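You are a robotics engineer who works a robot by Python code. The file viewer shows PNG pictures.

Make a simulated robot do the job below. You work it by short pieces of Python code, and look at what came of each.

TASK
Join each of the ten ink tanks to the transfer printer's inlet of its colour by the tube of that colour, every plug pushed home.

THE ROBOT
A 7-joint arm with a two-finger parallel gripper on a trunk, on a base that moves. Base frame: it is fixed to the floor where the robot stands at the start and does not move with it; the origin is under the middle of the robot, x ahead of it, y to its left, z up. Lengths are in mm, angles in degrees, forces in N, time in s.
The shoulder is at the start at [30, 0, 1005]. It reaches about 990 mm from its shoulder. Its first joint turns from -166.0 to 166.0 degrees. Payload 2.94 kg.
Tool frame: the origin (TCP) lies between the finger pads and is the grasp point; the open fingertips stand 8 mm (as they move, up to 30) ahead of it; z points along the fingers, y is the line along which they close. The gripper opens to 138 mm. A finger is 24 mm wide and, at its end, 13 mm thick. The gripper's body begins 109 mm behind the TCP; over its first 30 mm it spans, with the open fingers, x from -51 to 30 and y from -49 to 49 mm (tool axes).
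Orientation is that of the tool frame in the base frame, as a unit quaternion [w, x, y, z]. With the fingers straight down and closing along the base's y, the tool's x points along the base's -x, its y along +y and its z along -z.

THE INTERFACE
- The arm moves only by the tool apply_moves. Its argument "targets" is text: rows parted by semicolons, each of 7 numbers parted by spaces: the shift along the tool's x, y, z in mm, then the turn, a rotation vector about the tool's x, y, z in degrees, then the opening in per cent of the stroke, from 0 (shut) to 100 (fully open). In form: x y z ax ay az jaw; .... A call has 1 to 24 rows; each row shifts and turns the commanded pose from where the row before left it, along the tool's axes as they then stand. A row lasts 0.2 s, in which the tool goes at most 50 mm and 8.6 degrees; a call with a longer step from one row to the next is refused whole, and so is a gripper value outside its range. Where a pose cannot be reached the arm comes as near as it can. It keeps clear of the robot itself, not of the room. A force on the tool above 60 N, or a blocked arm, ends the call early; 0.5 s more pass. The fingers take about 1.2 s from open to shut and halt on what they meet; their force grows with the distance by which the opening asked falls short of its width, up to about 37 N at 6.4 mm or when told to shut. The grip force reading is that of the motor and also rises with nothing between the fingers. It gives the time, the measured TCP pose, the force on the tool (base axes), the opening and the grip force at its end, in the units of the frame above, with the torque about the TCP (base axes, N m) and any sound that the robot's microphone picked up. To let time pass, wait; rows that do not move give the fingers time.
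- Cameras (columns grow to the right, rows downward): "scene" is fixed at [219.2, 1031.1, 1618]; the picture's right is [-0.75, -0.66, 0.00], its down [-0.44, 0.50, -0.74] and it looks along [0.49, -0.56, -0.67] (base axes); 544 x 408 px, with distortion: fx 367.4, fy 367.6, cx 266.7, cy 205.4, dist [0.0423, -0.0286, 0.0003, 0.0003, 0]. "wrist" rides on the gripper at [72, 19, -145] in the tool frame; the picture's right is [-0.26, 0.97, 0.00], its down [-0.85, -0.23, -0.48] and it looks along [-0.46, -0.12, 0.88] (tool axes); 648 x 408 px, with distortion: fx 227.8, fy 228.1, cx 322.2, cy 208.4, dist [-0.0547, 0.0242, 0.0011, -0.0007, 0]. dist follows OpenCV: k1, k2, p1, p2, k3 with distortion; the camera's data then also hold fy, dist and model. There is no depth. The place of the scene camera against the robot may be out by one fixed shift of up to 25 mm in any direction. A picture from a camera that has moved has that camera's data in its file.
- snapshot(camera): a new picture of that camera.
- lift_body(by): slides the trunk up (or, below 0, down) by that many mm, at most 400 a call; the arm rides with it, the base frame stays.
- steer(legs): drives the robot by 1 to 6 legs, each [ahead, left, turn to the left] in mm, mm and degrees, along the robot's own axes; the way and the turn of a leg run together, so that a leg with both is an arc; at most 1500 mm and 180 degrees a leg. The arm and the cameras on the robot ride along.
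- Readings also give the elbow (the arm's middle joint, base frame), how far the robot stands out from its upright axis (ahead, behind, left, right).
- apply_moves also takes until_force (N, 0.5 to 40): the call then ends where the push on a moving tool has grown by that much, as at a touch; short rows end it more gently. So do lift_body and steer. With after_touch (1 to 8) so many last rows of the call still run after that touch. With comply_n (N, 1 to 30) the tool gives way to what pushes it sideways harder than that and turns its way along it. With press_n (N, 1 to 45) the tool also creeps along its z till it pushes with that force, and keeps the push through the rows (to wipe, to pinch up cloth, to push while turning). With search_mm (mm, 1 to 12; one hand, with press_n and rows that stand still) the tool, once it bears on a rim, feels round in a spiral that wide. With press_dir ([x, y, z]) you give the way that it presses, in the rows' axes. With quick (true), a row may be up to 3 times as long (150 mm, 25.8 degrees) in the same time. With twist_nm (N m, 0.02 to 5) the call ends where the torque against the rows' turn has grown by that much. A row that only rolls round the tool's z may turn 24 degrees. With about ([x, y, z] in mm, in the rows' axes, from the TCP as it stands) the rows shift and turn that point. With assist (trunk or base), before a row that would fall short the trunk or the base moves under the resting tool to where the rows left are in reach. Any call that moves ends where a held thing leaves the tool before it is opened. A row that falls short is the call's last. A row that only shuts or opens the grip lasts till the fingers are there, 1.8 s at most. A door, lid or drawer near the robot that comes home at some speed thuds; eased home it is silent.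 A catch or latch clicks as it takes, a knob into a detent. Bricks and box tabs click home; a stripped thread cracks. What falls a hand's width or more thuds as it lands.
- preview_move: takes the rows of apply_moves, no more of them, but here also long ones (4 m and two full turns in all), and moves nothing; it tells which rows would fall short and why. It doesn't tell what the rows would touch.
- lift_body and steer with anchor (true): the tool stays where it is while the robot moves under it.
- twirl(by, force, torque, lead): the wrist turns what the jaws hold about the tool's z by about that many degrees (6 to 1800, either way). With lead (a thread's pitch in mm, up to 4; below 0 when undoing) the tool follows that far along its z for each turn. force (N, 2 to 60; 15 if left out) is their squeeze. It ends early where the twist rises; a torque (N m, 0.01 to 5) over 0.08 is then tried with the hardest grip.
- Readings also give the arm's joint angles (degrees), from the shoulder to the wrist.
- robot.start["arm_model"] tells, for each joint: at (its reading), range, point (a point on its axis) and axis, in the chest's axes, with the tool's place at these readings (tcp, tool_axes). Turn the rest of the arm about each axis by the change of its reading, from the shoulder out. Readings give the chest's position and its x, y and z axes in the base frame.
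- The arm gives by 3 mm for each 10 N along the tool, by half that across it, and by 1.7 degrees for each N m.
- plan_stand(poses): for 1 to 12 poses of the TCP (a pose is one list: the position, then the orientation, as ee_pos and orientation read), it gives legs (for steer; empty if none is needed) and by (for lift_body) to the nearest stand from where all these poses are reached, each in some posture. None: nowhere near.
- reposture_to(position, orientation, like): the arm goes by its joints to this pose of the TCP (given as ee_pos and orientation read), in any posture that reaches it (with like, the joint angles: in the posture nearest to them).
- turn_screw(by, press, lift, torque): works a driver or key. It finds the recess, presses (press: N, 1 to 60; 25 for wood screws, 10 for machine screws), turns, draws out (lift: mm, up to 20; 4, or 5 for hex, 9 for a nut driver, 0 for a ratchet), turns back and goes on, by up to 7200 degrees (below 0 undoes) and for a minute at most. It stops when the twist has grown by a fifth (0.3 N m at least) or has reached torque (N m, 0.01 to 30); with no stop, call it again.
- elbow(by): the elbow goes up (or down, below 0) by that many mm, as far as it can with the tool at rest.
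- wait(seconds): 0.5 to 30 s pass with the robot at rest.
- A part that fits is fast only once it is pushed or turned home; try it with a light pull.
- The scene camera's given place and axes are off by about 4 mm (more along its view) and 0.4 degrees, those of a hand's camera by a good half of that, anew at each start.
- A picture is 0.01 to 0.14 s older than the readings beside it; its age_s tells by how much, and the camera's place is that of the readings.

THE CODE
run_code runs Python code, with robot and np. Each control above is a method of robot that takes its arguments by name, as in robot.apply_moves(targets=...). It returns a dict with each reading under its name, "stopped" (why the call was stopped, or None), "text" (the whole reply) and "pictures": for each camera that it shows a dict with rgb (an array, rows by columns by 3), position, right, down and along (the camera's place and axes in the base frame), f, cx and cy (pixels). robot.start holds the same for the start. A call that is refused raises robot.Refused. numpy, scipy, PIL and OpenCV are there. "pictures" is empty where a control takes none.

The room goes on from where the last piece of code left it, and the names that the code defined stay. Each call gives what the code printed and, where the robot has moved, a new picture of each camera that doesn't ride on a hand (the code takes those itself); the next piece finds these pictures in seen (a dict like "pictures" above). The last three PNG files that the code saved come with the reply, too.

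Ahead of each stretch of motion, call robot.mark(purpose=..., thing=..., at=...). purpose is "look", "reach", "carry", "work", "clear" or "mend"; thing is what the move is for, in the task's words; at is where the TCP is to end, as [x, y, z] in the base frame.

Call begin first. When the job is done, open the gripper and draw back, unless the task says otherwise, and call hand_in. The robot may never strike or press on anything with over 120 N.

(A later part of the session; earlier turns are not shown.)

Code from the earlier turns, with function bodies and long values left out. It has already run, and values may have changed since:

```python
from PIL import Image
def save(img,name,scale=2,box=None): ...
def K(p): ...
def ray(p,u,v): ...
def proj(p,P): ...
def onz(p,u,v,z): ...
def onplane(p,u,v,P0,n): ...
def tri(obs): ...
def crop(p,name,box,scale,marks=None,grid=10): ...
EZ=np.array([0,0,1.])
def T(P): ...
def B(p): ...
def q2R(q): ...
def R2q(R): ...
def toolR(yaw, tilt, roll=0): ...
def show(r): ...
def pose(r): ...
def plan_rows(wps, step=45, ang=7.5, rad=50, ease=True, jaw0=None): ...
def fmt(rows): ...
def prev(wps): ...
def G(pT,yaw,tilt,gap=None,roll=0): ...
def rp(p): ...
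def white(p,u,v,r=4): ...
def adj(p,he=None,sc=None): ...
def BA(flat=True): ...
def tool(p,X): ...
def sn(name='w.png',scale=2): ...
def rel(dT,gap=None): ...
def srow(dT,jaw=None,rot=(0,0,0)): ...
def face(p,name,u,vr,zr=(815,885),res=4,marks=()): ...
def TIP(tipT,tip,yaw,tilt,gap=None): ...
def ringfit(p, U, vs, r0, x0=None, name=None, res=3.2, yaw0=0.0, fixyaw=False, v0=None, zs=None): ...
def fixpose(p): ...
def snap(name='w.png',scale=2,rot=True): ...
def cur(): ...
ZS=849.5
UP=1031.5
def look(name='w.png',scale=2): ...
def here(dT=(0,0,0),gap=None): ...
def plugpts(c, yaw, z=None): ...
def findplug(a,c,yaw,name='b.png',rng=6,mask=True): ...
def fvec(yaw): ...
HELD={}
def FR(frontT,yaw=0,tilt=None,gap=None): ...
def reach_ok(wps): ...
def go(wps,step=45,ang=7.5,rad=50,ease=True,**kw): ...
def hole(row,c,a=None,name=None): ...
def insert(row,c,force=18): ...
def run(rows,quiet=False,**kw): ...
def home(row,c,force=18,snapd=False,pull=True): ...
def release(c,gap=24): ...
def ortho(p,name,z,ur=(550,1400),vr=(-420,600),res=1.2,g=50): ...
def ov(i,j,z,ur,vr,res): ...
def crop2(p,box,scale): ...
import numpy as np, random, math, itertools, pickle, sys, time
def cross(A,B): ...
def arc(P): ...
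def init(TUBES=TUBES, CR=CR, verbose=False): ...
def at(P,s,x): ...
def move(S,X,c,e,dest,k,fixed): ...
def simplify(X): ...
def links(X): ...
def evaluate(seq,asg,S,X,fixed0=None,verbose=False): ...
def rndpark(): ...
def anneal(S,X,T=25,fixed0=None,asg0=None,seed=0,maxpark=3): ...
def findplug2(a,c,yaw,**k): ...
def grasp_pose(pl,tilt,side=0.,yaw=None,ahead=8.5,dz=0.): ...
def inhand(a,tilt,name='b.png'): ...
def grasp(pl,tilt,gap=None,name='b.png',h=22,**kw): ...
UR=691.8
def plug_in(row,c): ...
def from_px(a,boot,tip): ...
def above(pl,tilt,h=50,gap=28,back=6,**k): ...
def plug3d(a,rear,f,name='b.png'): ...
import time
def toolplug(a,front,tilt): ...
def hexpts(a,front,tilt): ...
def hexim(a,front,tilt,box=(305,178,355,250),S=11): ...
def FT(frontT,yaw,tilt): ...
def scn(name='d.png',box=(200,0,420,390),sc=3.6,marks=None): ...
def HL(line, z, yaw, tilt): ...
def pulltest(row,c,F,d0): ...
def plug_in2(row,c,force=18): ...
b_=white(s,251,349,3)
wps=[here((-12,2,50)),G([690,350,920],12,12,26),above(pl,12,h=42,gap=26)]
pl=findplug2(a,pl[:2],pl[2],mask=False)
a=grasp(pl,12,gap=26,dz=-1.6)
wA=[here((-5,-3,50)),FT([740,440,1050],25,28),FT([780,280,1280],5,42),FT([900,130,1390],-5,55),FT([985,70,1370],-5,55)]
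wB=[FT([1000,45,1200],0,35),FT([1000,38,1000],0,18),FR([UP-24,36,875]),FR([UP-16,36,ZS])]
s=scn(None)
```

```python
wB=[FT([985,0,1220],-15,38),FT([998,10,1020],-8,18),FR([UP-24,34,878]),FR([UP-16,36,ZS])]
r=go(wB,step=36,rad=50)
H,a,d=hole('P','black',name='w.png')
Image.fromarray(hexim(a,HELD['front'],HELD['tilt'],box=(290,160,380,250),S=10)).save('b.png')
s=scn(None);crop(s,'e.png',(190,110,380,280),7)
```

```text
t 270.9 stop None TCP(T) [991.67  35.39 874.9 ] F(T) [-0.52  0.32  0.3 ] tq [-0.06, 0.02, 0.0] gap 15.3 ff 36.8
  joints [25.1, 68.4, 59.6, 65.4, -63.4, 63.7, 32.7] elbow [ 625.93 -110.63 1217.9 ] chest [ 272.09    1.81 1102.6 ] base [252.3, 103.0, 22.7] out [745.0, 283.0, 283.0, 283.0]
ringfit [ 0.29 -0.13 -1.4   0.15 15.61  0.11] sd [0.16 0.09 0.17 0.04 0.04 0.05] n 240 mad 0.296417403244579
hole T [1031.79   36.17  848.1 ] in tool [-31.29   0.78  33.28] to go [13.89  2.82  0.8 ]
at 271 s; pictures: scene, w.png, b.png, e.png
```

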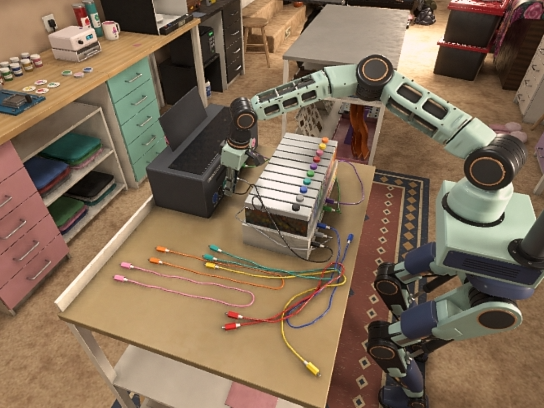

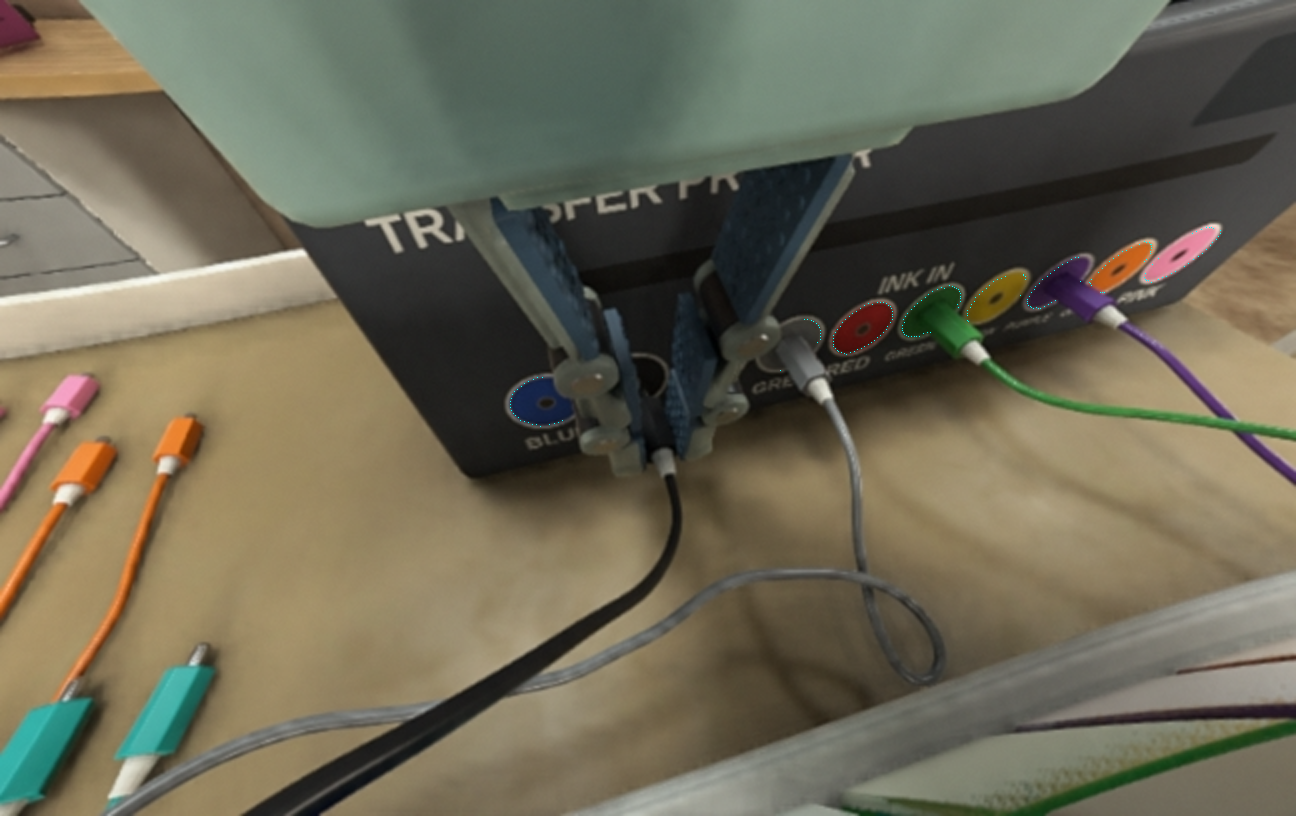

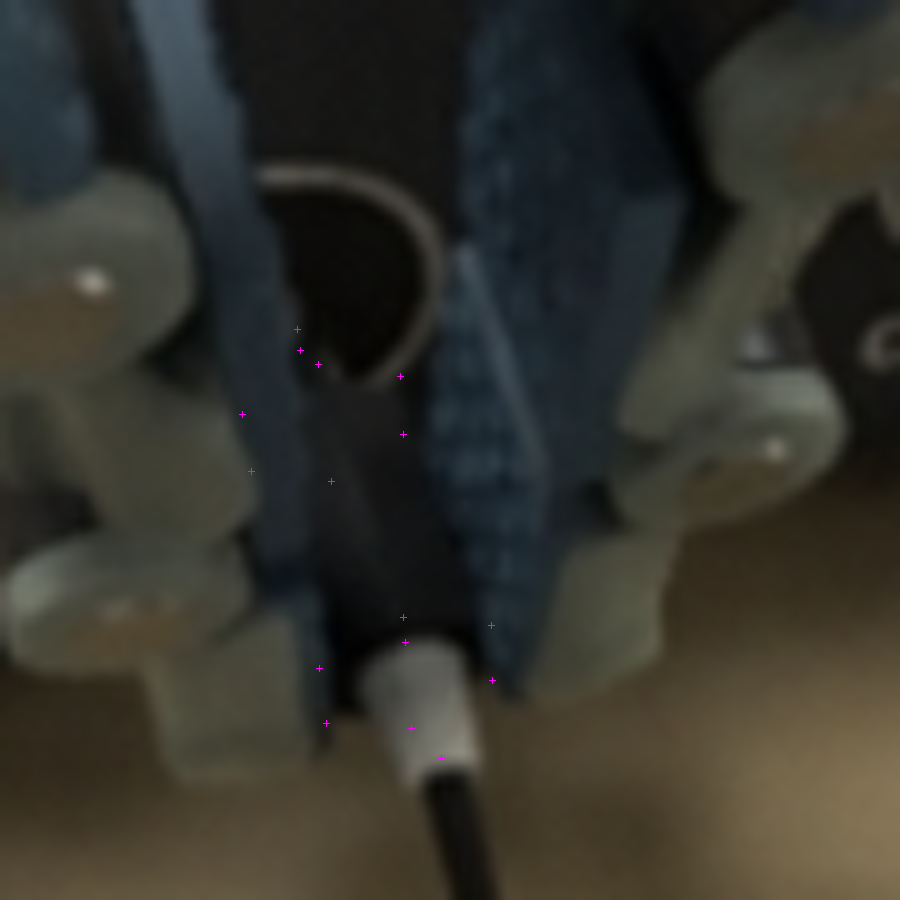

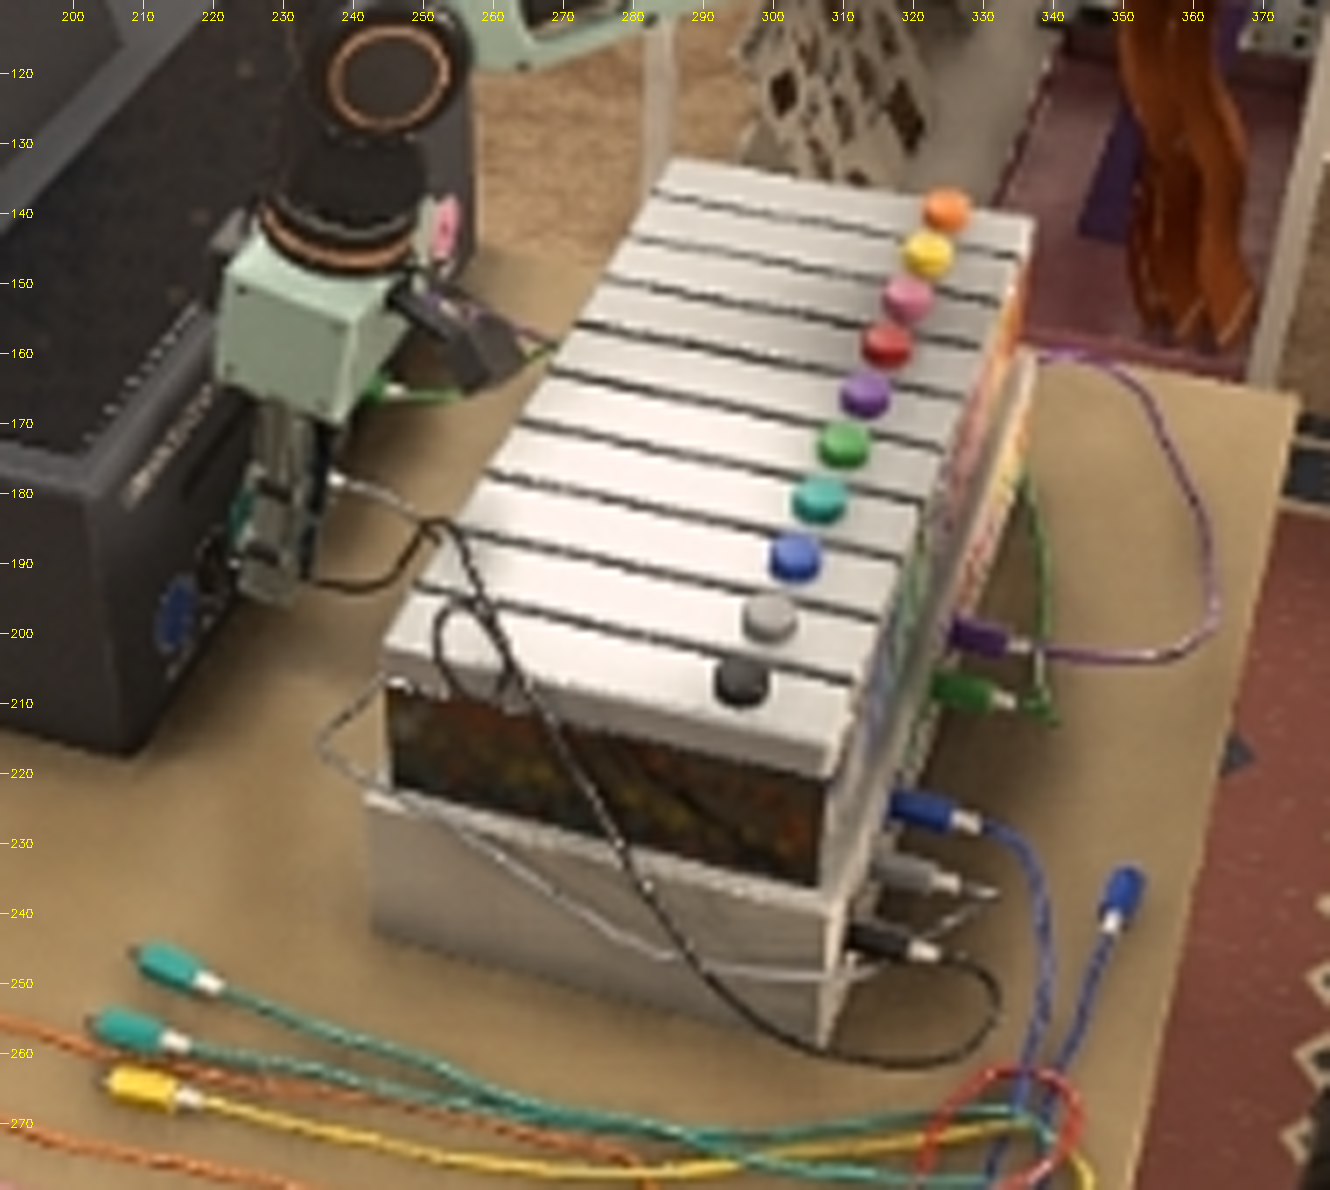

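```python
HELD['front']=np.array([-17.0,-2.0,30.8])
ok=plug_in2('P','black')
a=look('w.png')
s=scn(None);ortho(s,'o.png',804,ur=(540,1020),vr=(0,560),res=2.5)
```

```text
ringfit [ 0.29 -0.13 -1.4   0.15 15.61  0.11] sd [0.16 0.09 0.17 0.04 0.04 0.05] n 240 mad 0.296417403244579
hole T [1031.79   36.17  848.1 ] in tool [-31.29   0.78  33.28] to go [14.49  2.82  0.57]
F [-3.9  -1.12 -1.5 ] None
ringfit [ 0.27 -0.57 -1.07 -0.06 15.7  -0.06] sd [0.13 0.09 0.17 0.03 0.05 0.05] n 237 mad 0.4061213960695956
hole T [1031.77   35.73  848.43] in tool [-24.03  -2.6   33.11] to go [ 7.36 -0.6  -0.8 ]
  >> ['heard: snap']
F [-11.41  -1.54   1.2 ] snap True
ringfit [-0.64  0.74  0.65  0.21 15.6   0.28] sd [0.12 0.09 0.15 0.02 0.04 0.04] n 257 mad 0.2639322906241919
hole T [1030.86   37.04  850.15] in tool [-15.97  -2.05  30.34] to go [-1.1  -0.05  0.25]
pull 6.06283845125543 [ 3.28 -1.82 -2.27]
ringfit [ 0.02 -0.83 -0.36  0.12 15.62  0.14] sd [0.11 0.08 0.15 0.02 0.04 0.04] n 252 mad 0.24995897823860425
hole T [1031.52   35.47  849.14] in tool [-16.06  -2.    30.44] to go [-1.   -0.    0.16]
HELD
at 275 s; pictures: scene, w.png, o.png
```

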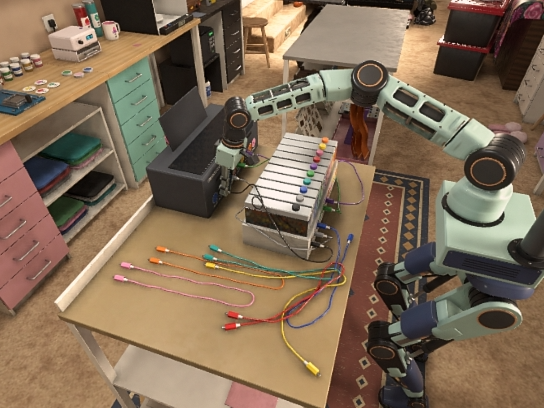

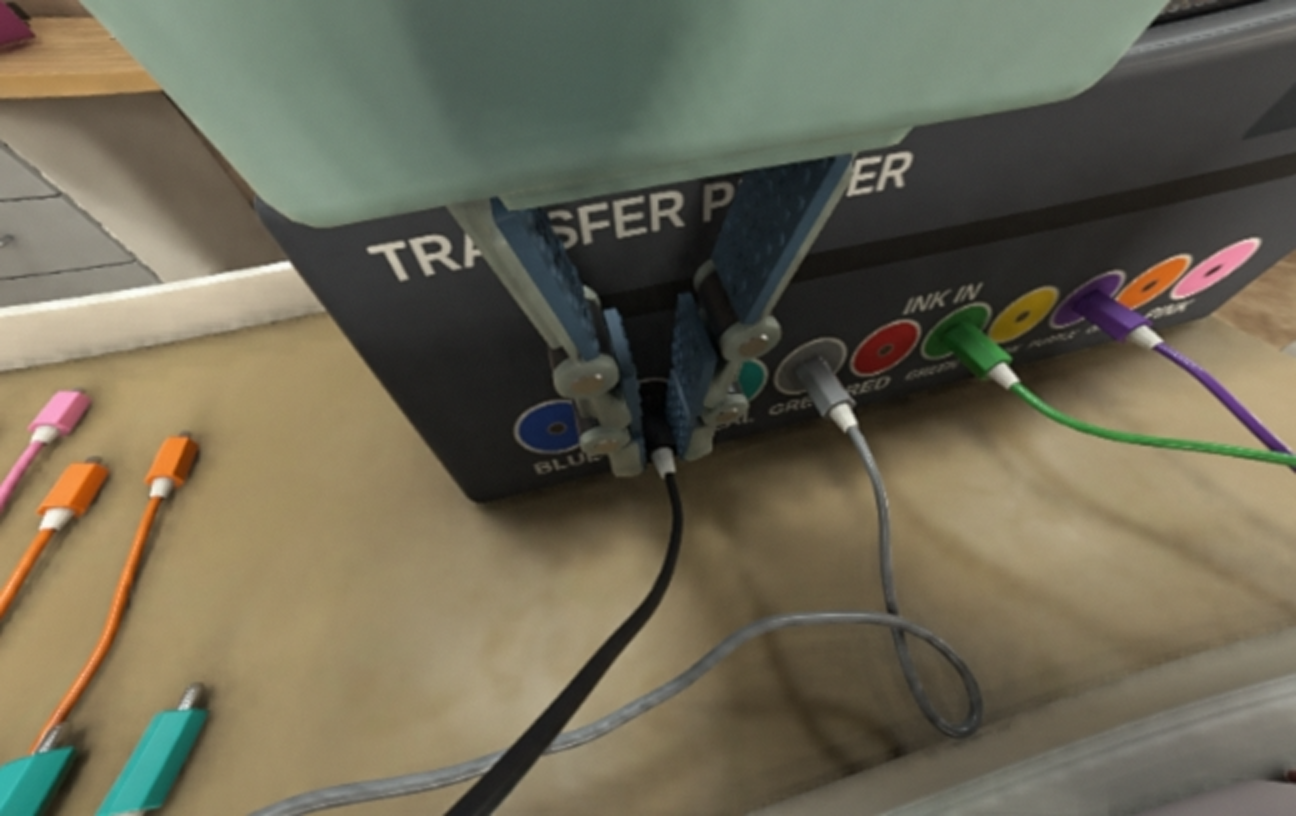

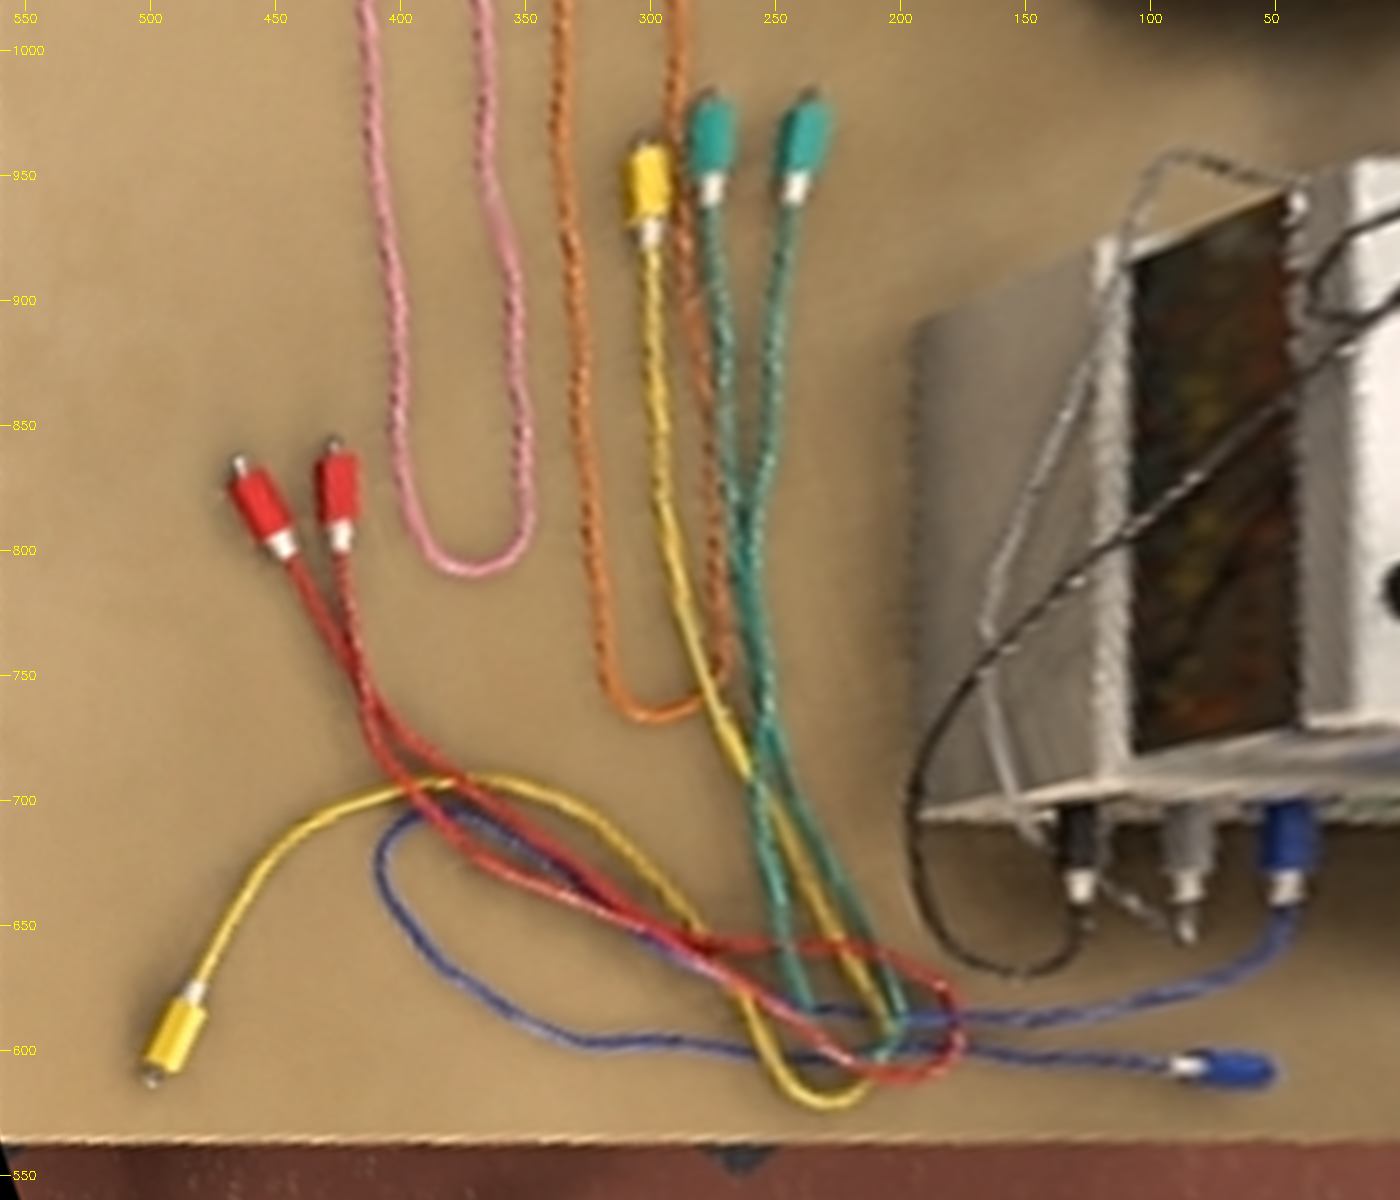

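```python
pl=np.array([806,451,28.])
release('black')
robot.mark(purpose='reach',thing='red tube plug',at=list(grasp_pose(pl,12,dz=-1.5)[0]))
wps=[here((-8,0,85)),G([950,200,950],8,14,24),G([850,390,905],22,12),above(pl,12,h=42,gap=24)]
r=go(wps,rad=60)
a=look('w.png')
pl2=findplug2(a,[812,424],3,mask=False,name='c.png');pl=findplug2(a,pl[:2],pl[2],mask=False)
```

```text
t 279.1 stop None TCP(T) [800.25 452.15 878.5 ] F(T) [-0.06 -0.41  0.  ] tq [0.02, 0.02, 0.02] gap 23.6 ff 0.0
  joints [-12.4, 66.6, 60.7, 71.9, -66.8, 63.9, 49.0] elbow [ 626.87  110.3  1231.4 ] chest [ 273.46    0.93 1104.7 ] base [252.4, 103.0, 22.7] out [560.0, 283.0, 488.0, 283.0]
plug rear [810.75 422.75   6.75] score 3.59
plug rear [810.25 422.75   2.25] score 3.31
plug rear [812.  451.   32.5] score 3.05
plug rear [806.25 447.25  29.5 ] score 3.19
at 279 s; pictures: scene, w.png, c.png, b.png
```

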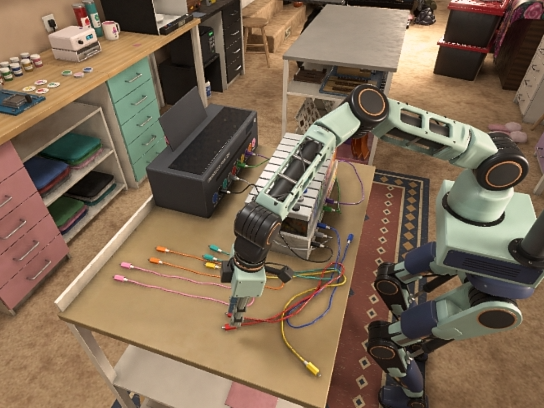

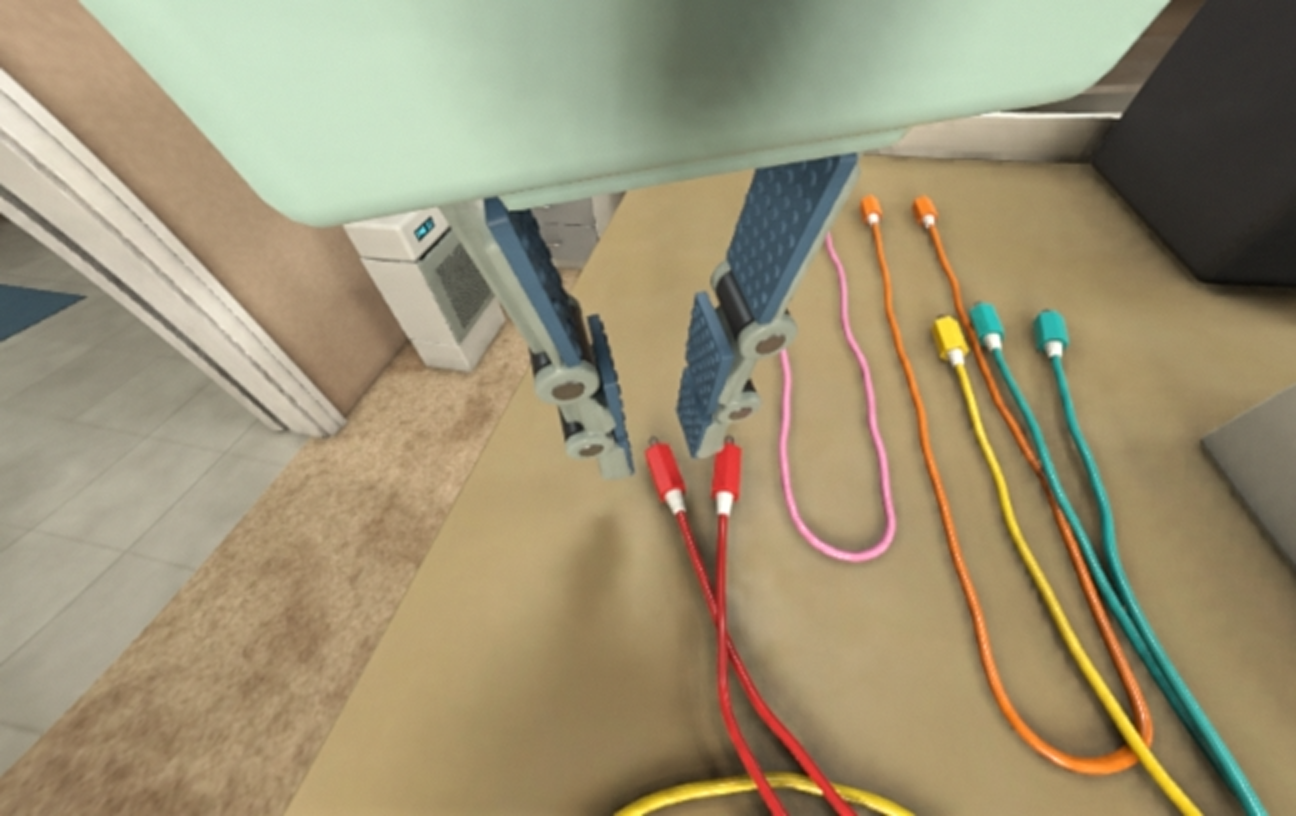

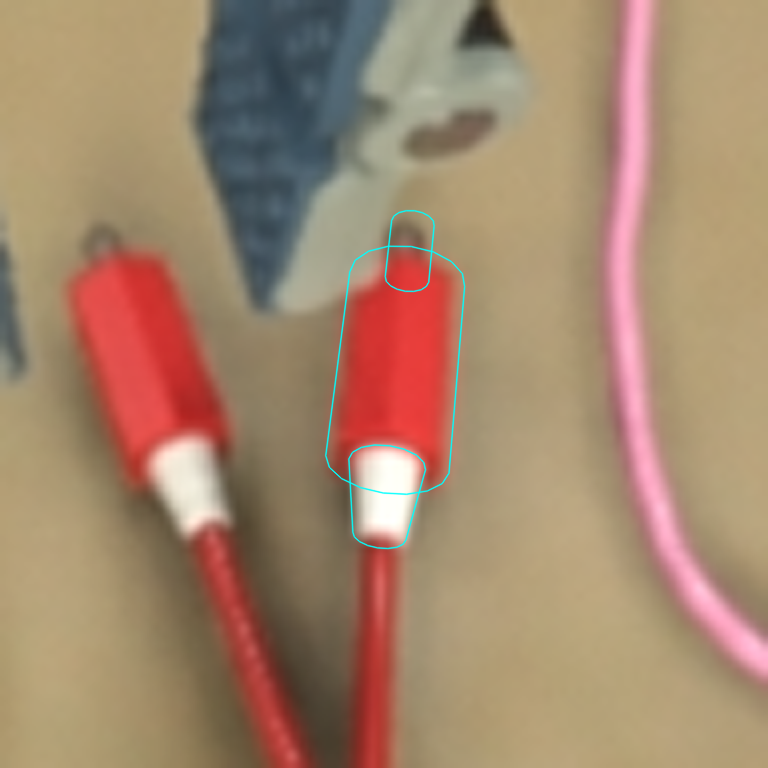

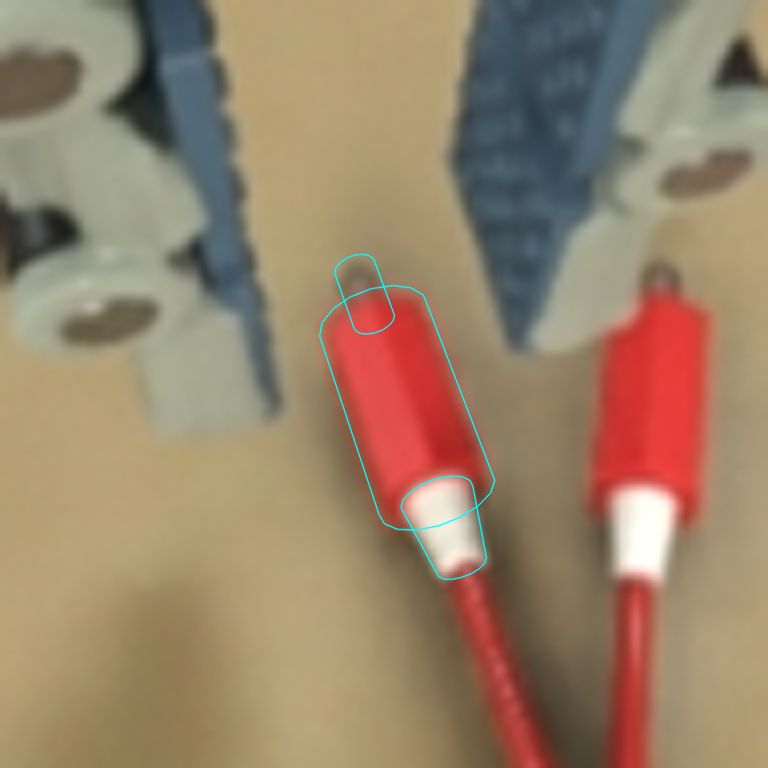

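```python
def grasp_front(pl,tilt,gap,fw=12,name='b.png',**kw):
    P,R=grasp_pose(pl,tilt,**kw);f=B(fvec(pl[2]))
    wps=[(P+f*fw+EZ*20,R,gap),(P+f*fw+EZ*3,R,None),(P,R,None)];reach_ok(wps)
    r=run(plan_rows(wps,step=14,rad=4)+[[0,0,0,0,0,0,0]])
    a=look(None);print('grasp err',T(a['P']-P));return inhand(a,tilt,name)
a=grasp_front(pl,12,22,side=2,dz=-1.5);print(HELD)
wA=[here((6,2,30)),FT([860,420,900],15,22),FT([810,370,1000],5,32),FT([715,310,1110],0,35)]
robot.mark(purpose='carry',thing='red tube plug',at=list(FR([UR-16,-68,ZS])[0]))
r=go(wA,step=28,rad=40)
time.sleep(.8)
s=scn(None);crop(s,'e.png',(190,170,380,380),6.5)
```

```text
t 281.3 stop None TCP(T) [805.22 449.49 830.  ] F(T) [0.84 0.2  3.5 ] tq [0.0, -0.04, -0.02] gap 15.3 ff 36.5
  joints [-12.9, 70.4, 58.4, 71.0, -68.7, 60.6, 47.7] elbow [ 632.78  111.58 1205.6 ] chest [ 272.27    1.73 1100.1 ] base [252.4, 103.0, 22.7] out [567.0, 283.0, 486.0, 283.0]
grasp err [-0.11 -2.66  0.38]
plug rear [806.49 446.4   24.3 ] score 3.49
front in tool [-19.22  -2.42  30.27] yaw diff -5.25
{'tilt': 12, 'front': array([-19.22,  -2.  ,  30.27])}
t 284.8 stop None TCP(T) [ 679.88  313.87 1123.4 ] F(T) [0.48 0.13 0.6 ] tq [-0.01, -0.01, 0.04] gap 15.3 ff 36.5
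  joints [19.8, 12.4, 81.9, 111.8, -51.4, 58.8, 85.9] elbow [ 390.36    6.22 1452.2 ] chest [ 272.98    2.41 1103.4 ] base [252.4, 103.0, 22.7] out [437.0, 283.0, 357.0, 283.0]
at 285 s; pictures: scene, b.png, e.png
```

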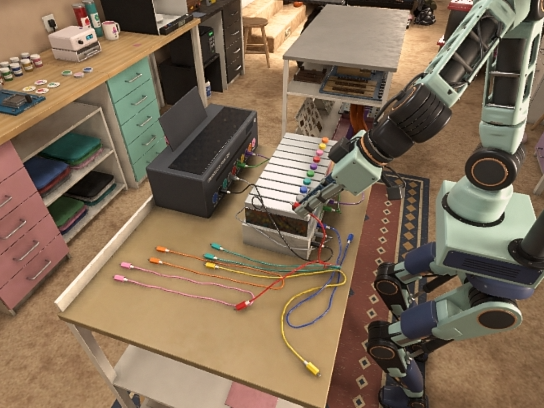

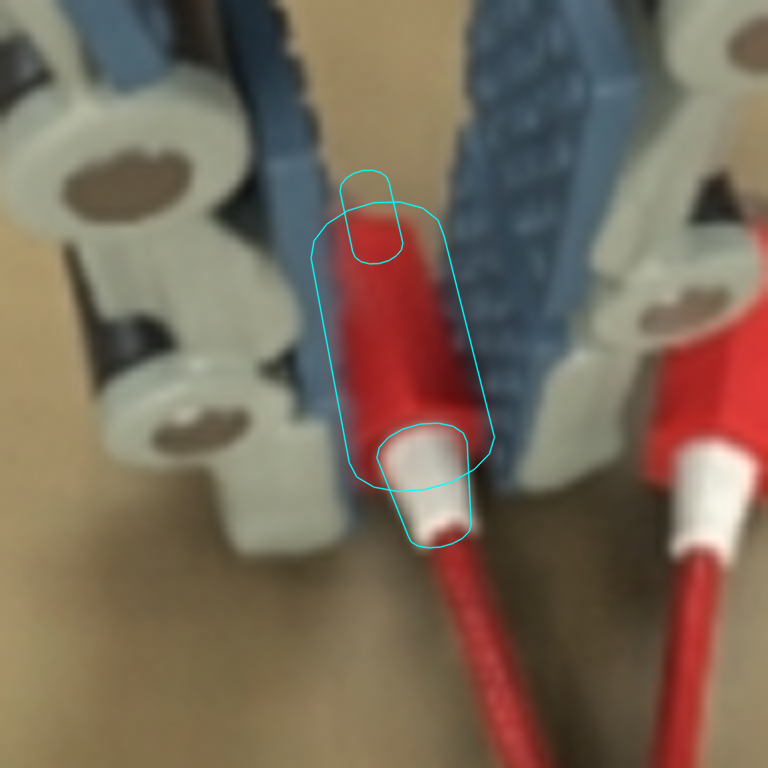

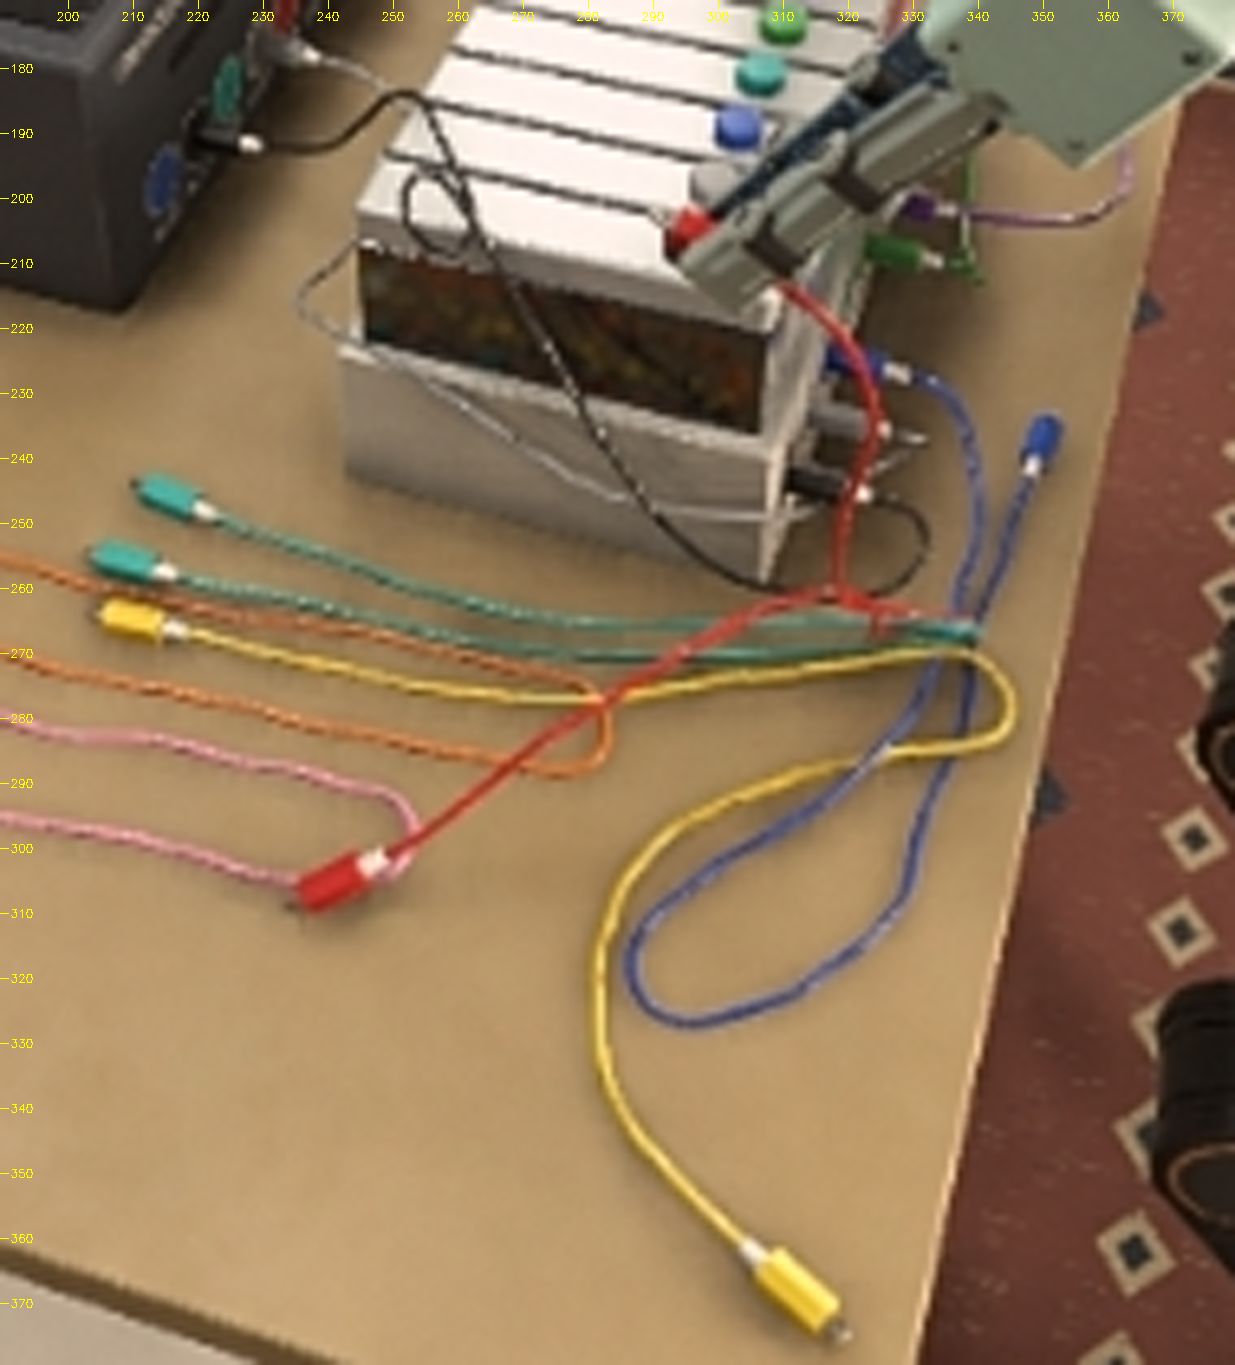

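```python
crop(s,'e.png',(295,240,355,290),22)
a=look('w.png')
```

```text
at 285 s; pictures: e.png, w.png
```

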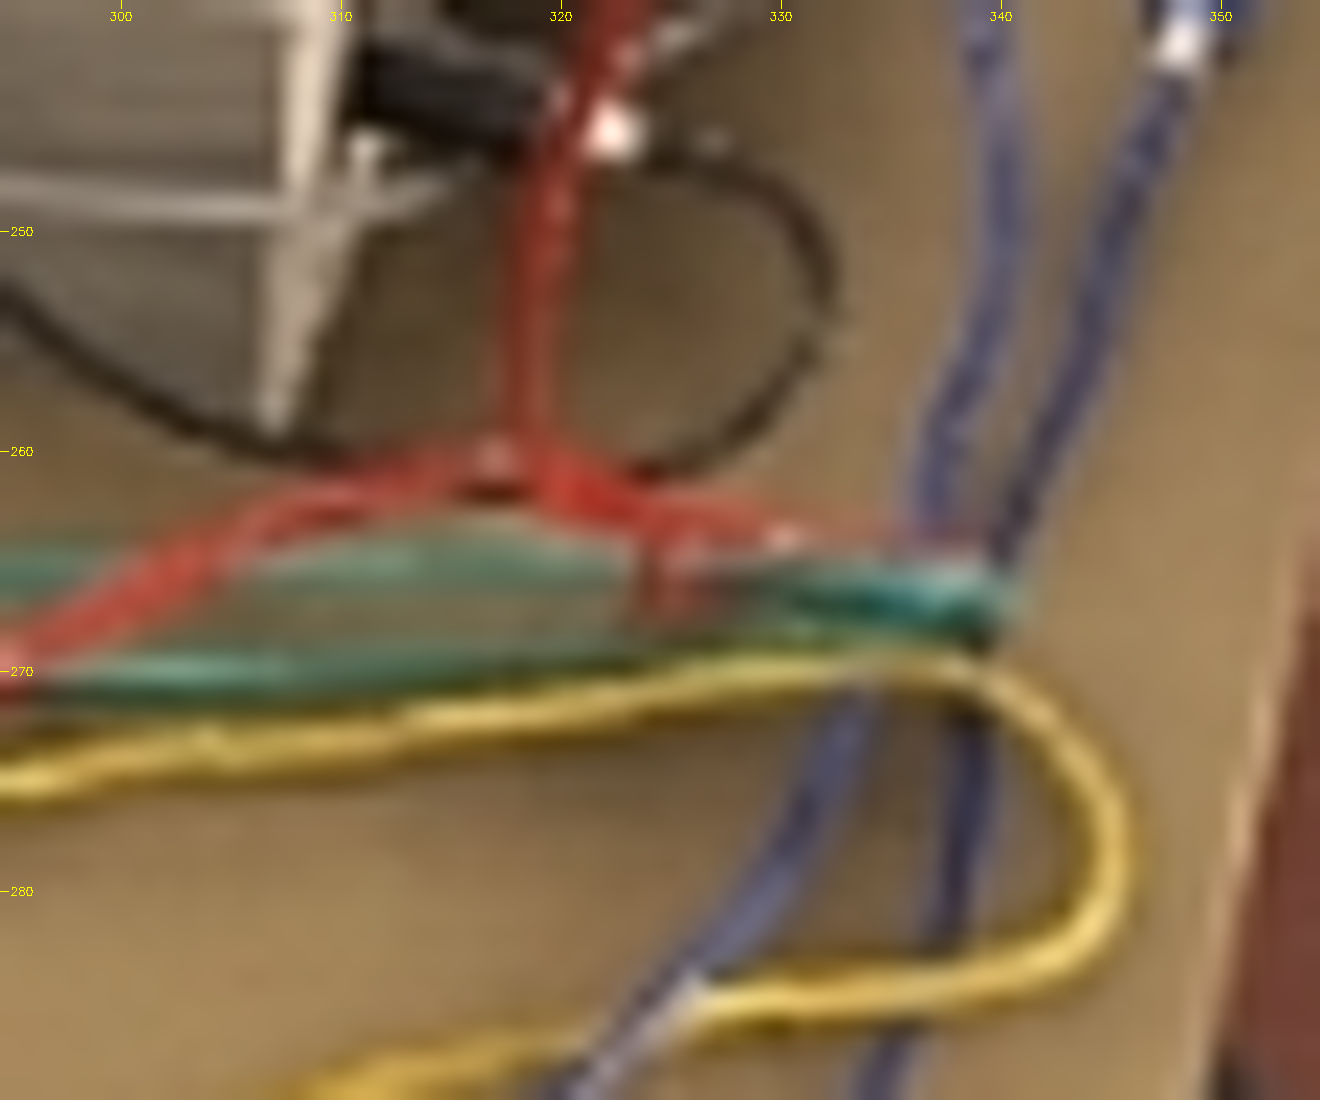

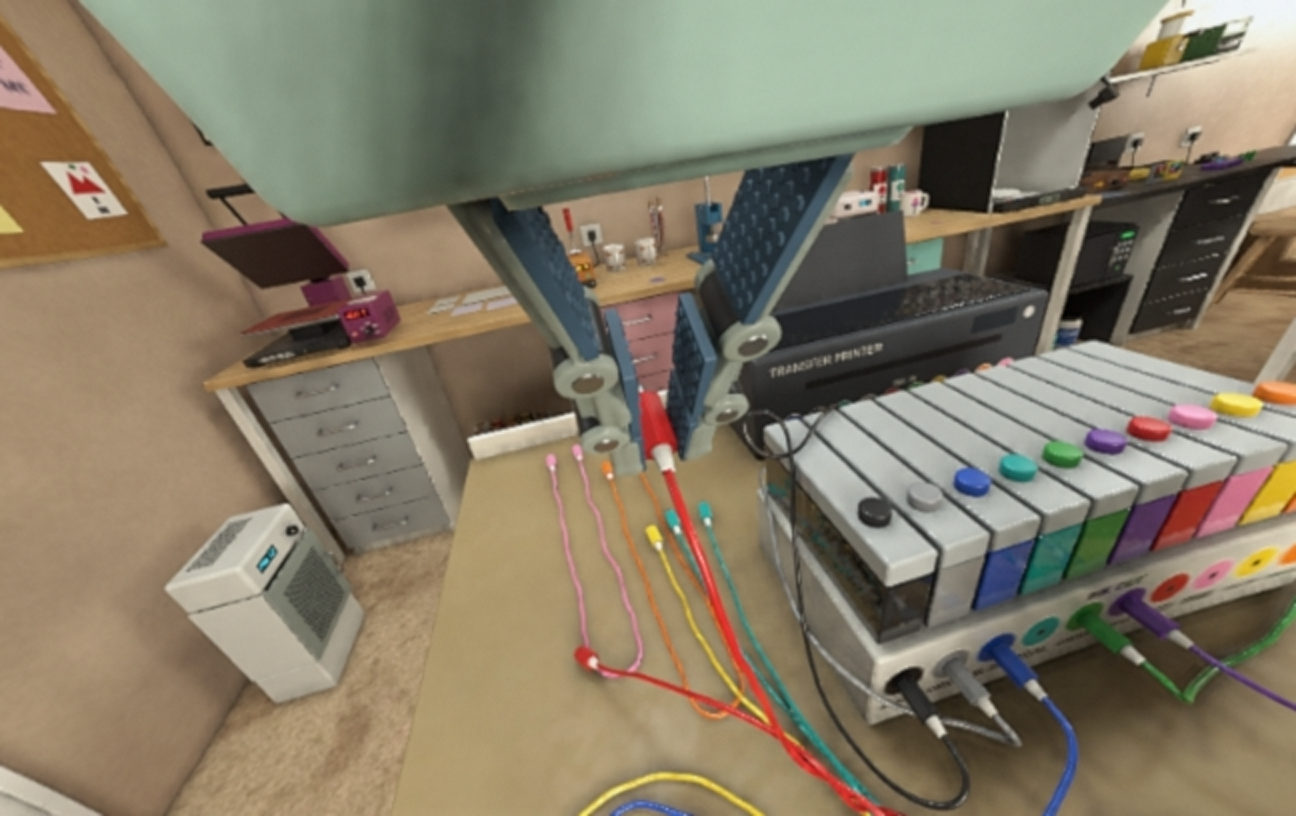

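```python
endp=np.array([828,488,806.8])+fvec(45)*27
wps=[FT([775,430,1030],25,28),FR(endp+[-5,-3,70],45,tilt=15),FR(endp+[0,0,15],45),FR(endp,45)]
robot.mark(purpose='mend',thing='red tube, laid down to undo its twist',at=list(wps[-1][0]))
r=go(wps,step=34,rad=45)
a=look('w.png')
s=scn(None);crop(s,'e.png',(190,220,380,380),7)
```

```text
t 287.6 stop None TCP(T) [828.19 488.74 829.6 ] F(T) [-0.15 -0.37  2.  ] tq [-0.02, -0.02, 0.01] gap 15.3 ff 37.4
  joints [-18.1, 75.9, 60.1, 56.2, -65.7, 63.4, 23.9] elbow [ 625.32  145.44 1174.6 ] chest [ 272.35    1.38 1101.1 ] base [252.4, 103.0, 22.7] out [598.0, 283.0, 517.0, 283.0]
at 288 s; pictures: scene, w.png, e.png
```

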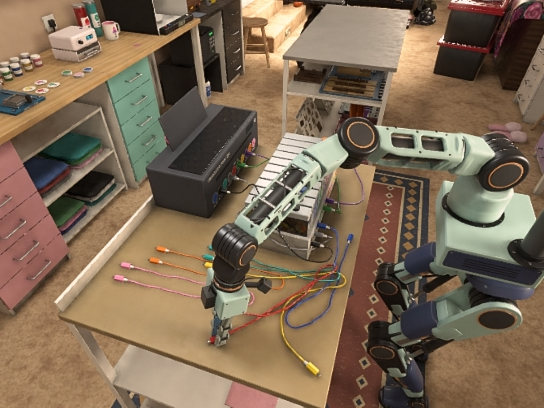

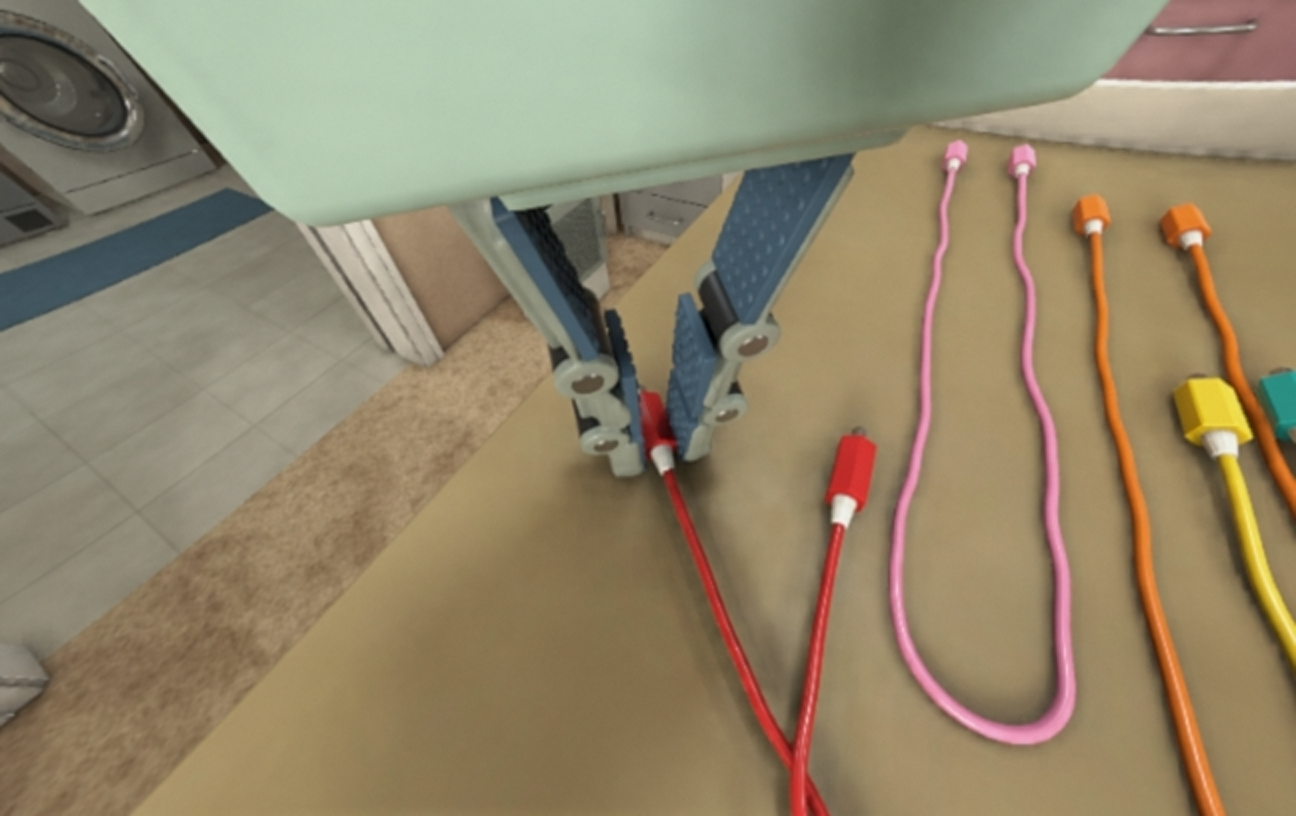

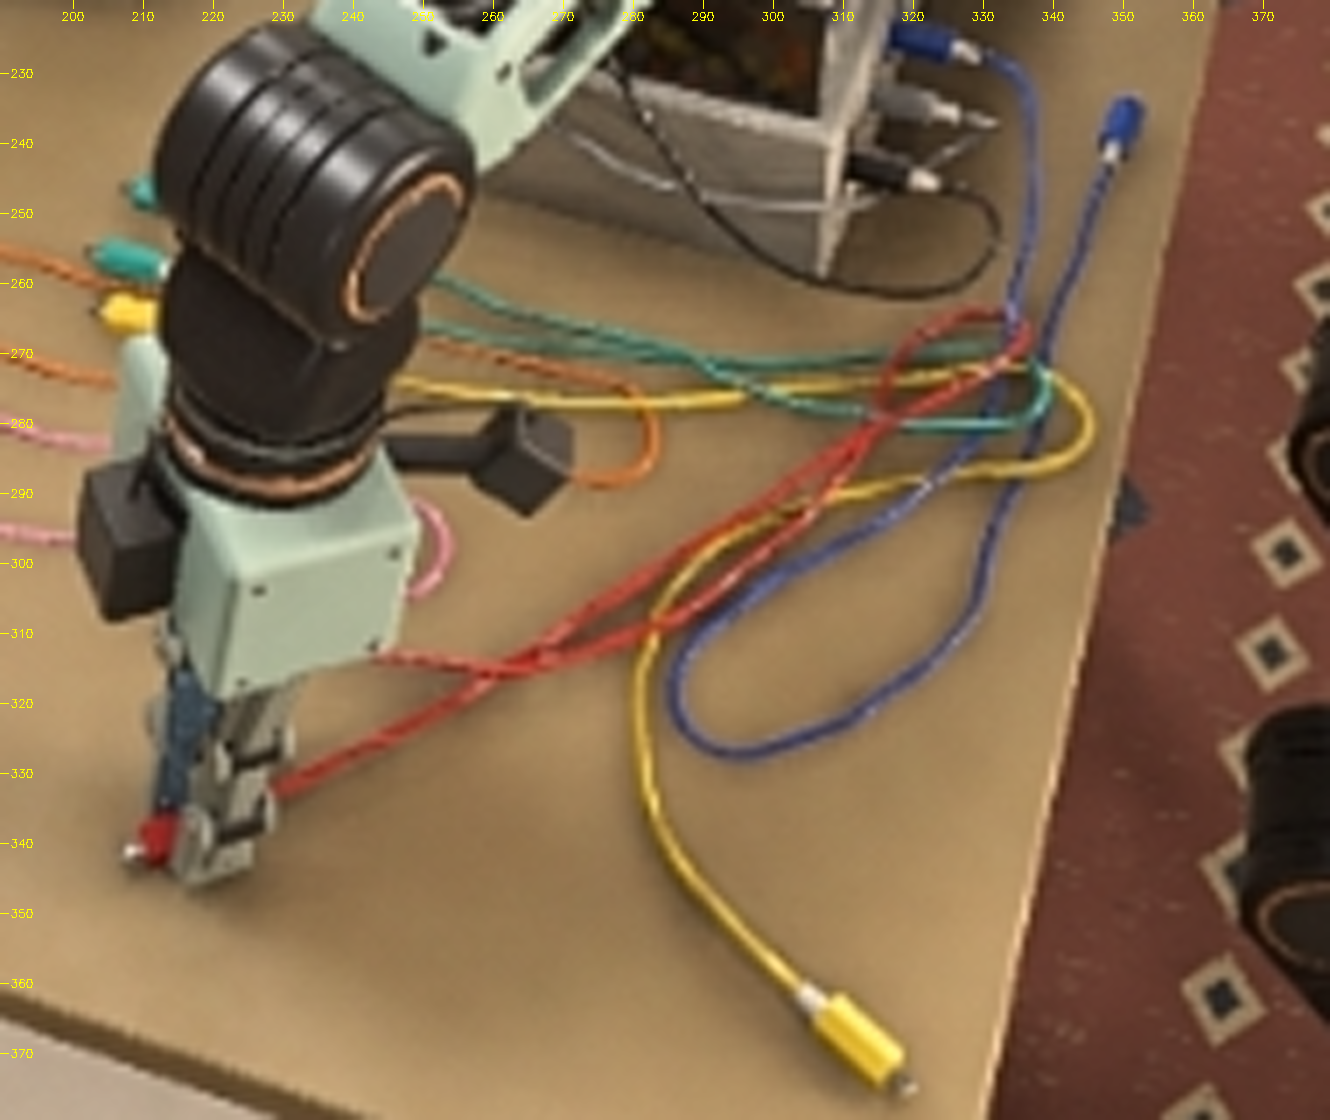

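```python
pl=from_px(a,(422,255),(429,216));pl=findplug2(a,pl[:2],pl[2],mask=False,name='c.png')
release('red')
robot.mark(purpose='mend',thing='red tube, other plug lifted over to undo the twist',at=list(grasp_pose(pl,12,dz=-1)[0]))
wps=[here((-3,-3,30)),above(pl,12,h=28,gap=25)]
r=go(wps,rad=20,step=30)
a=look(None)
pl=findplug2(a,pl[:2],pl[2],mask=False,rng=3)
```

```text
from px [841.44 416.48] 6.941668885710059 len 36.38014940013178
plug rear [840.44 416.98   4.69] score 3.80
plug rear [840.44 416.98   4.69] score 3.80
t 290.2 stop None TCP(T) [838.   418.77 861.3 ] F(T) [ 0.11 -0.8  -0.3 ] tq [-0.03, 0.0, 0.0] gap 24.3 ff 0.1
  joints [-14.3, 67.4, 54.5, 66.0, -64.7, 65.7, 66.9] elbow [ 625.04  118.59 1224.9 ] chest [ 272.83    0.97 1103.8 ] base [252.4, 103.0, 22.7] out [595.0, 283.0, 459.0, 283.0]
plug rear [839.44 416.48   7.69] score 1.61
plug rear [839.44 416.23   5.44] score 3.62
at 290 s; pictures: scene, c.png, b.png
```

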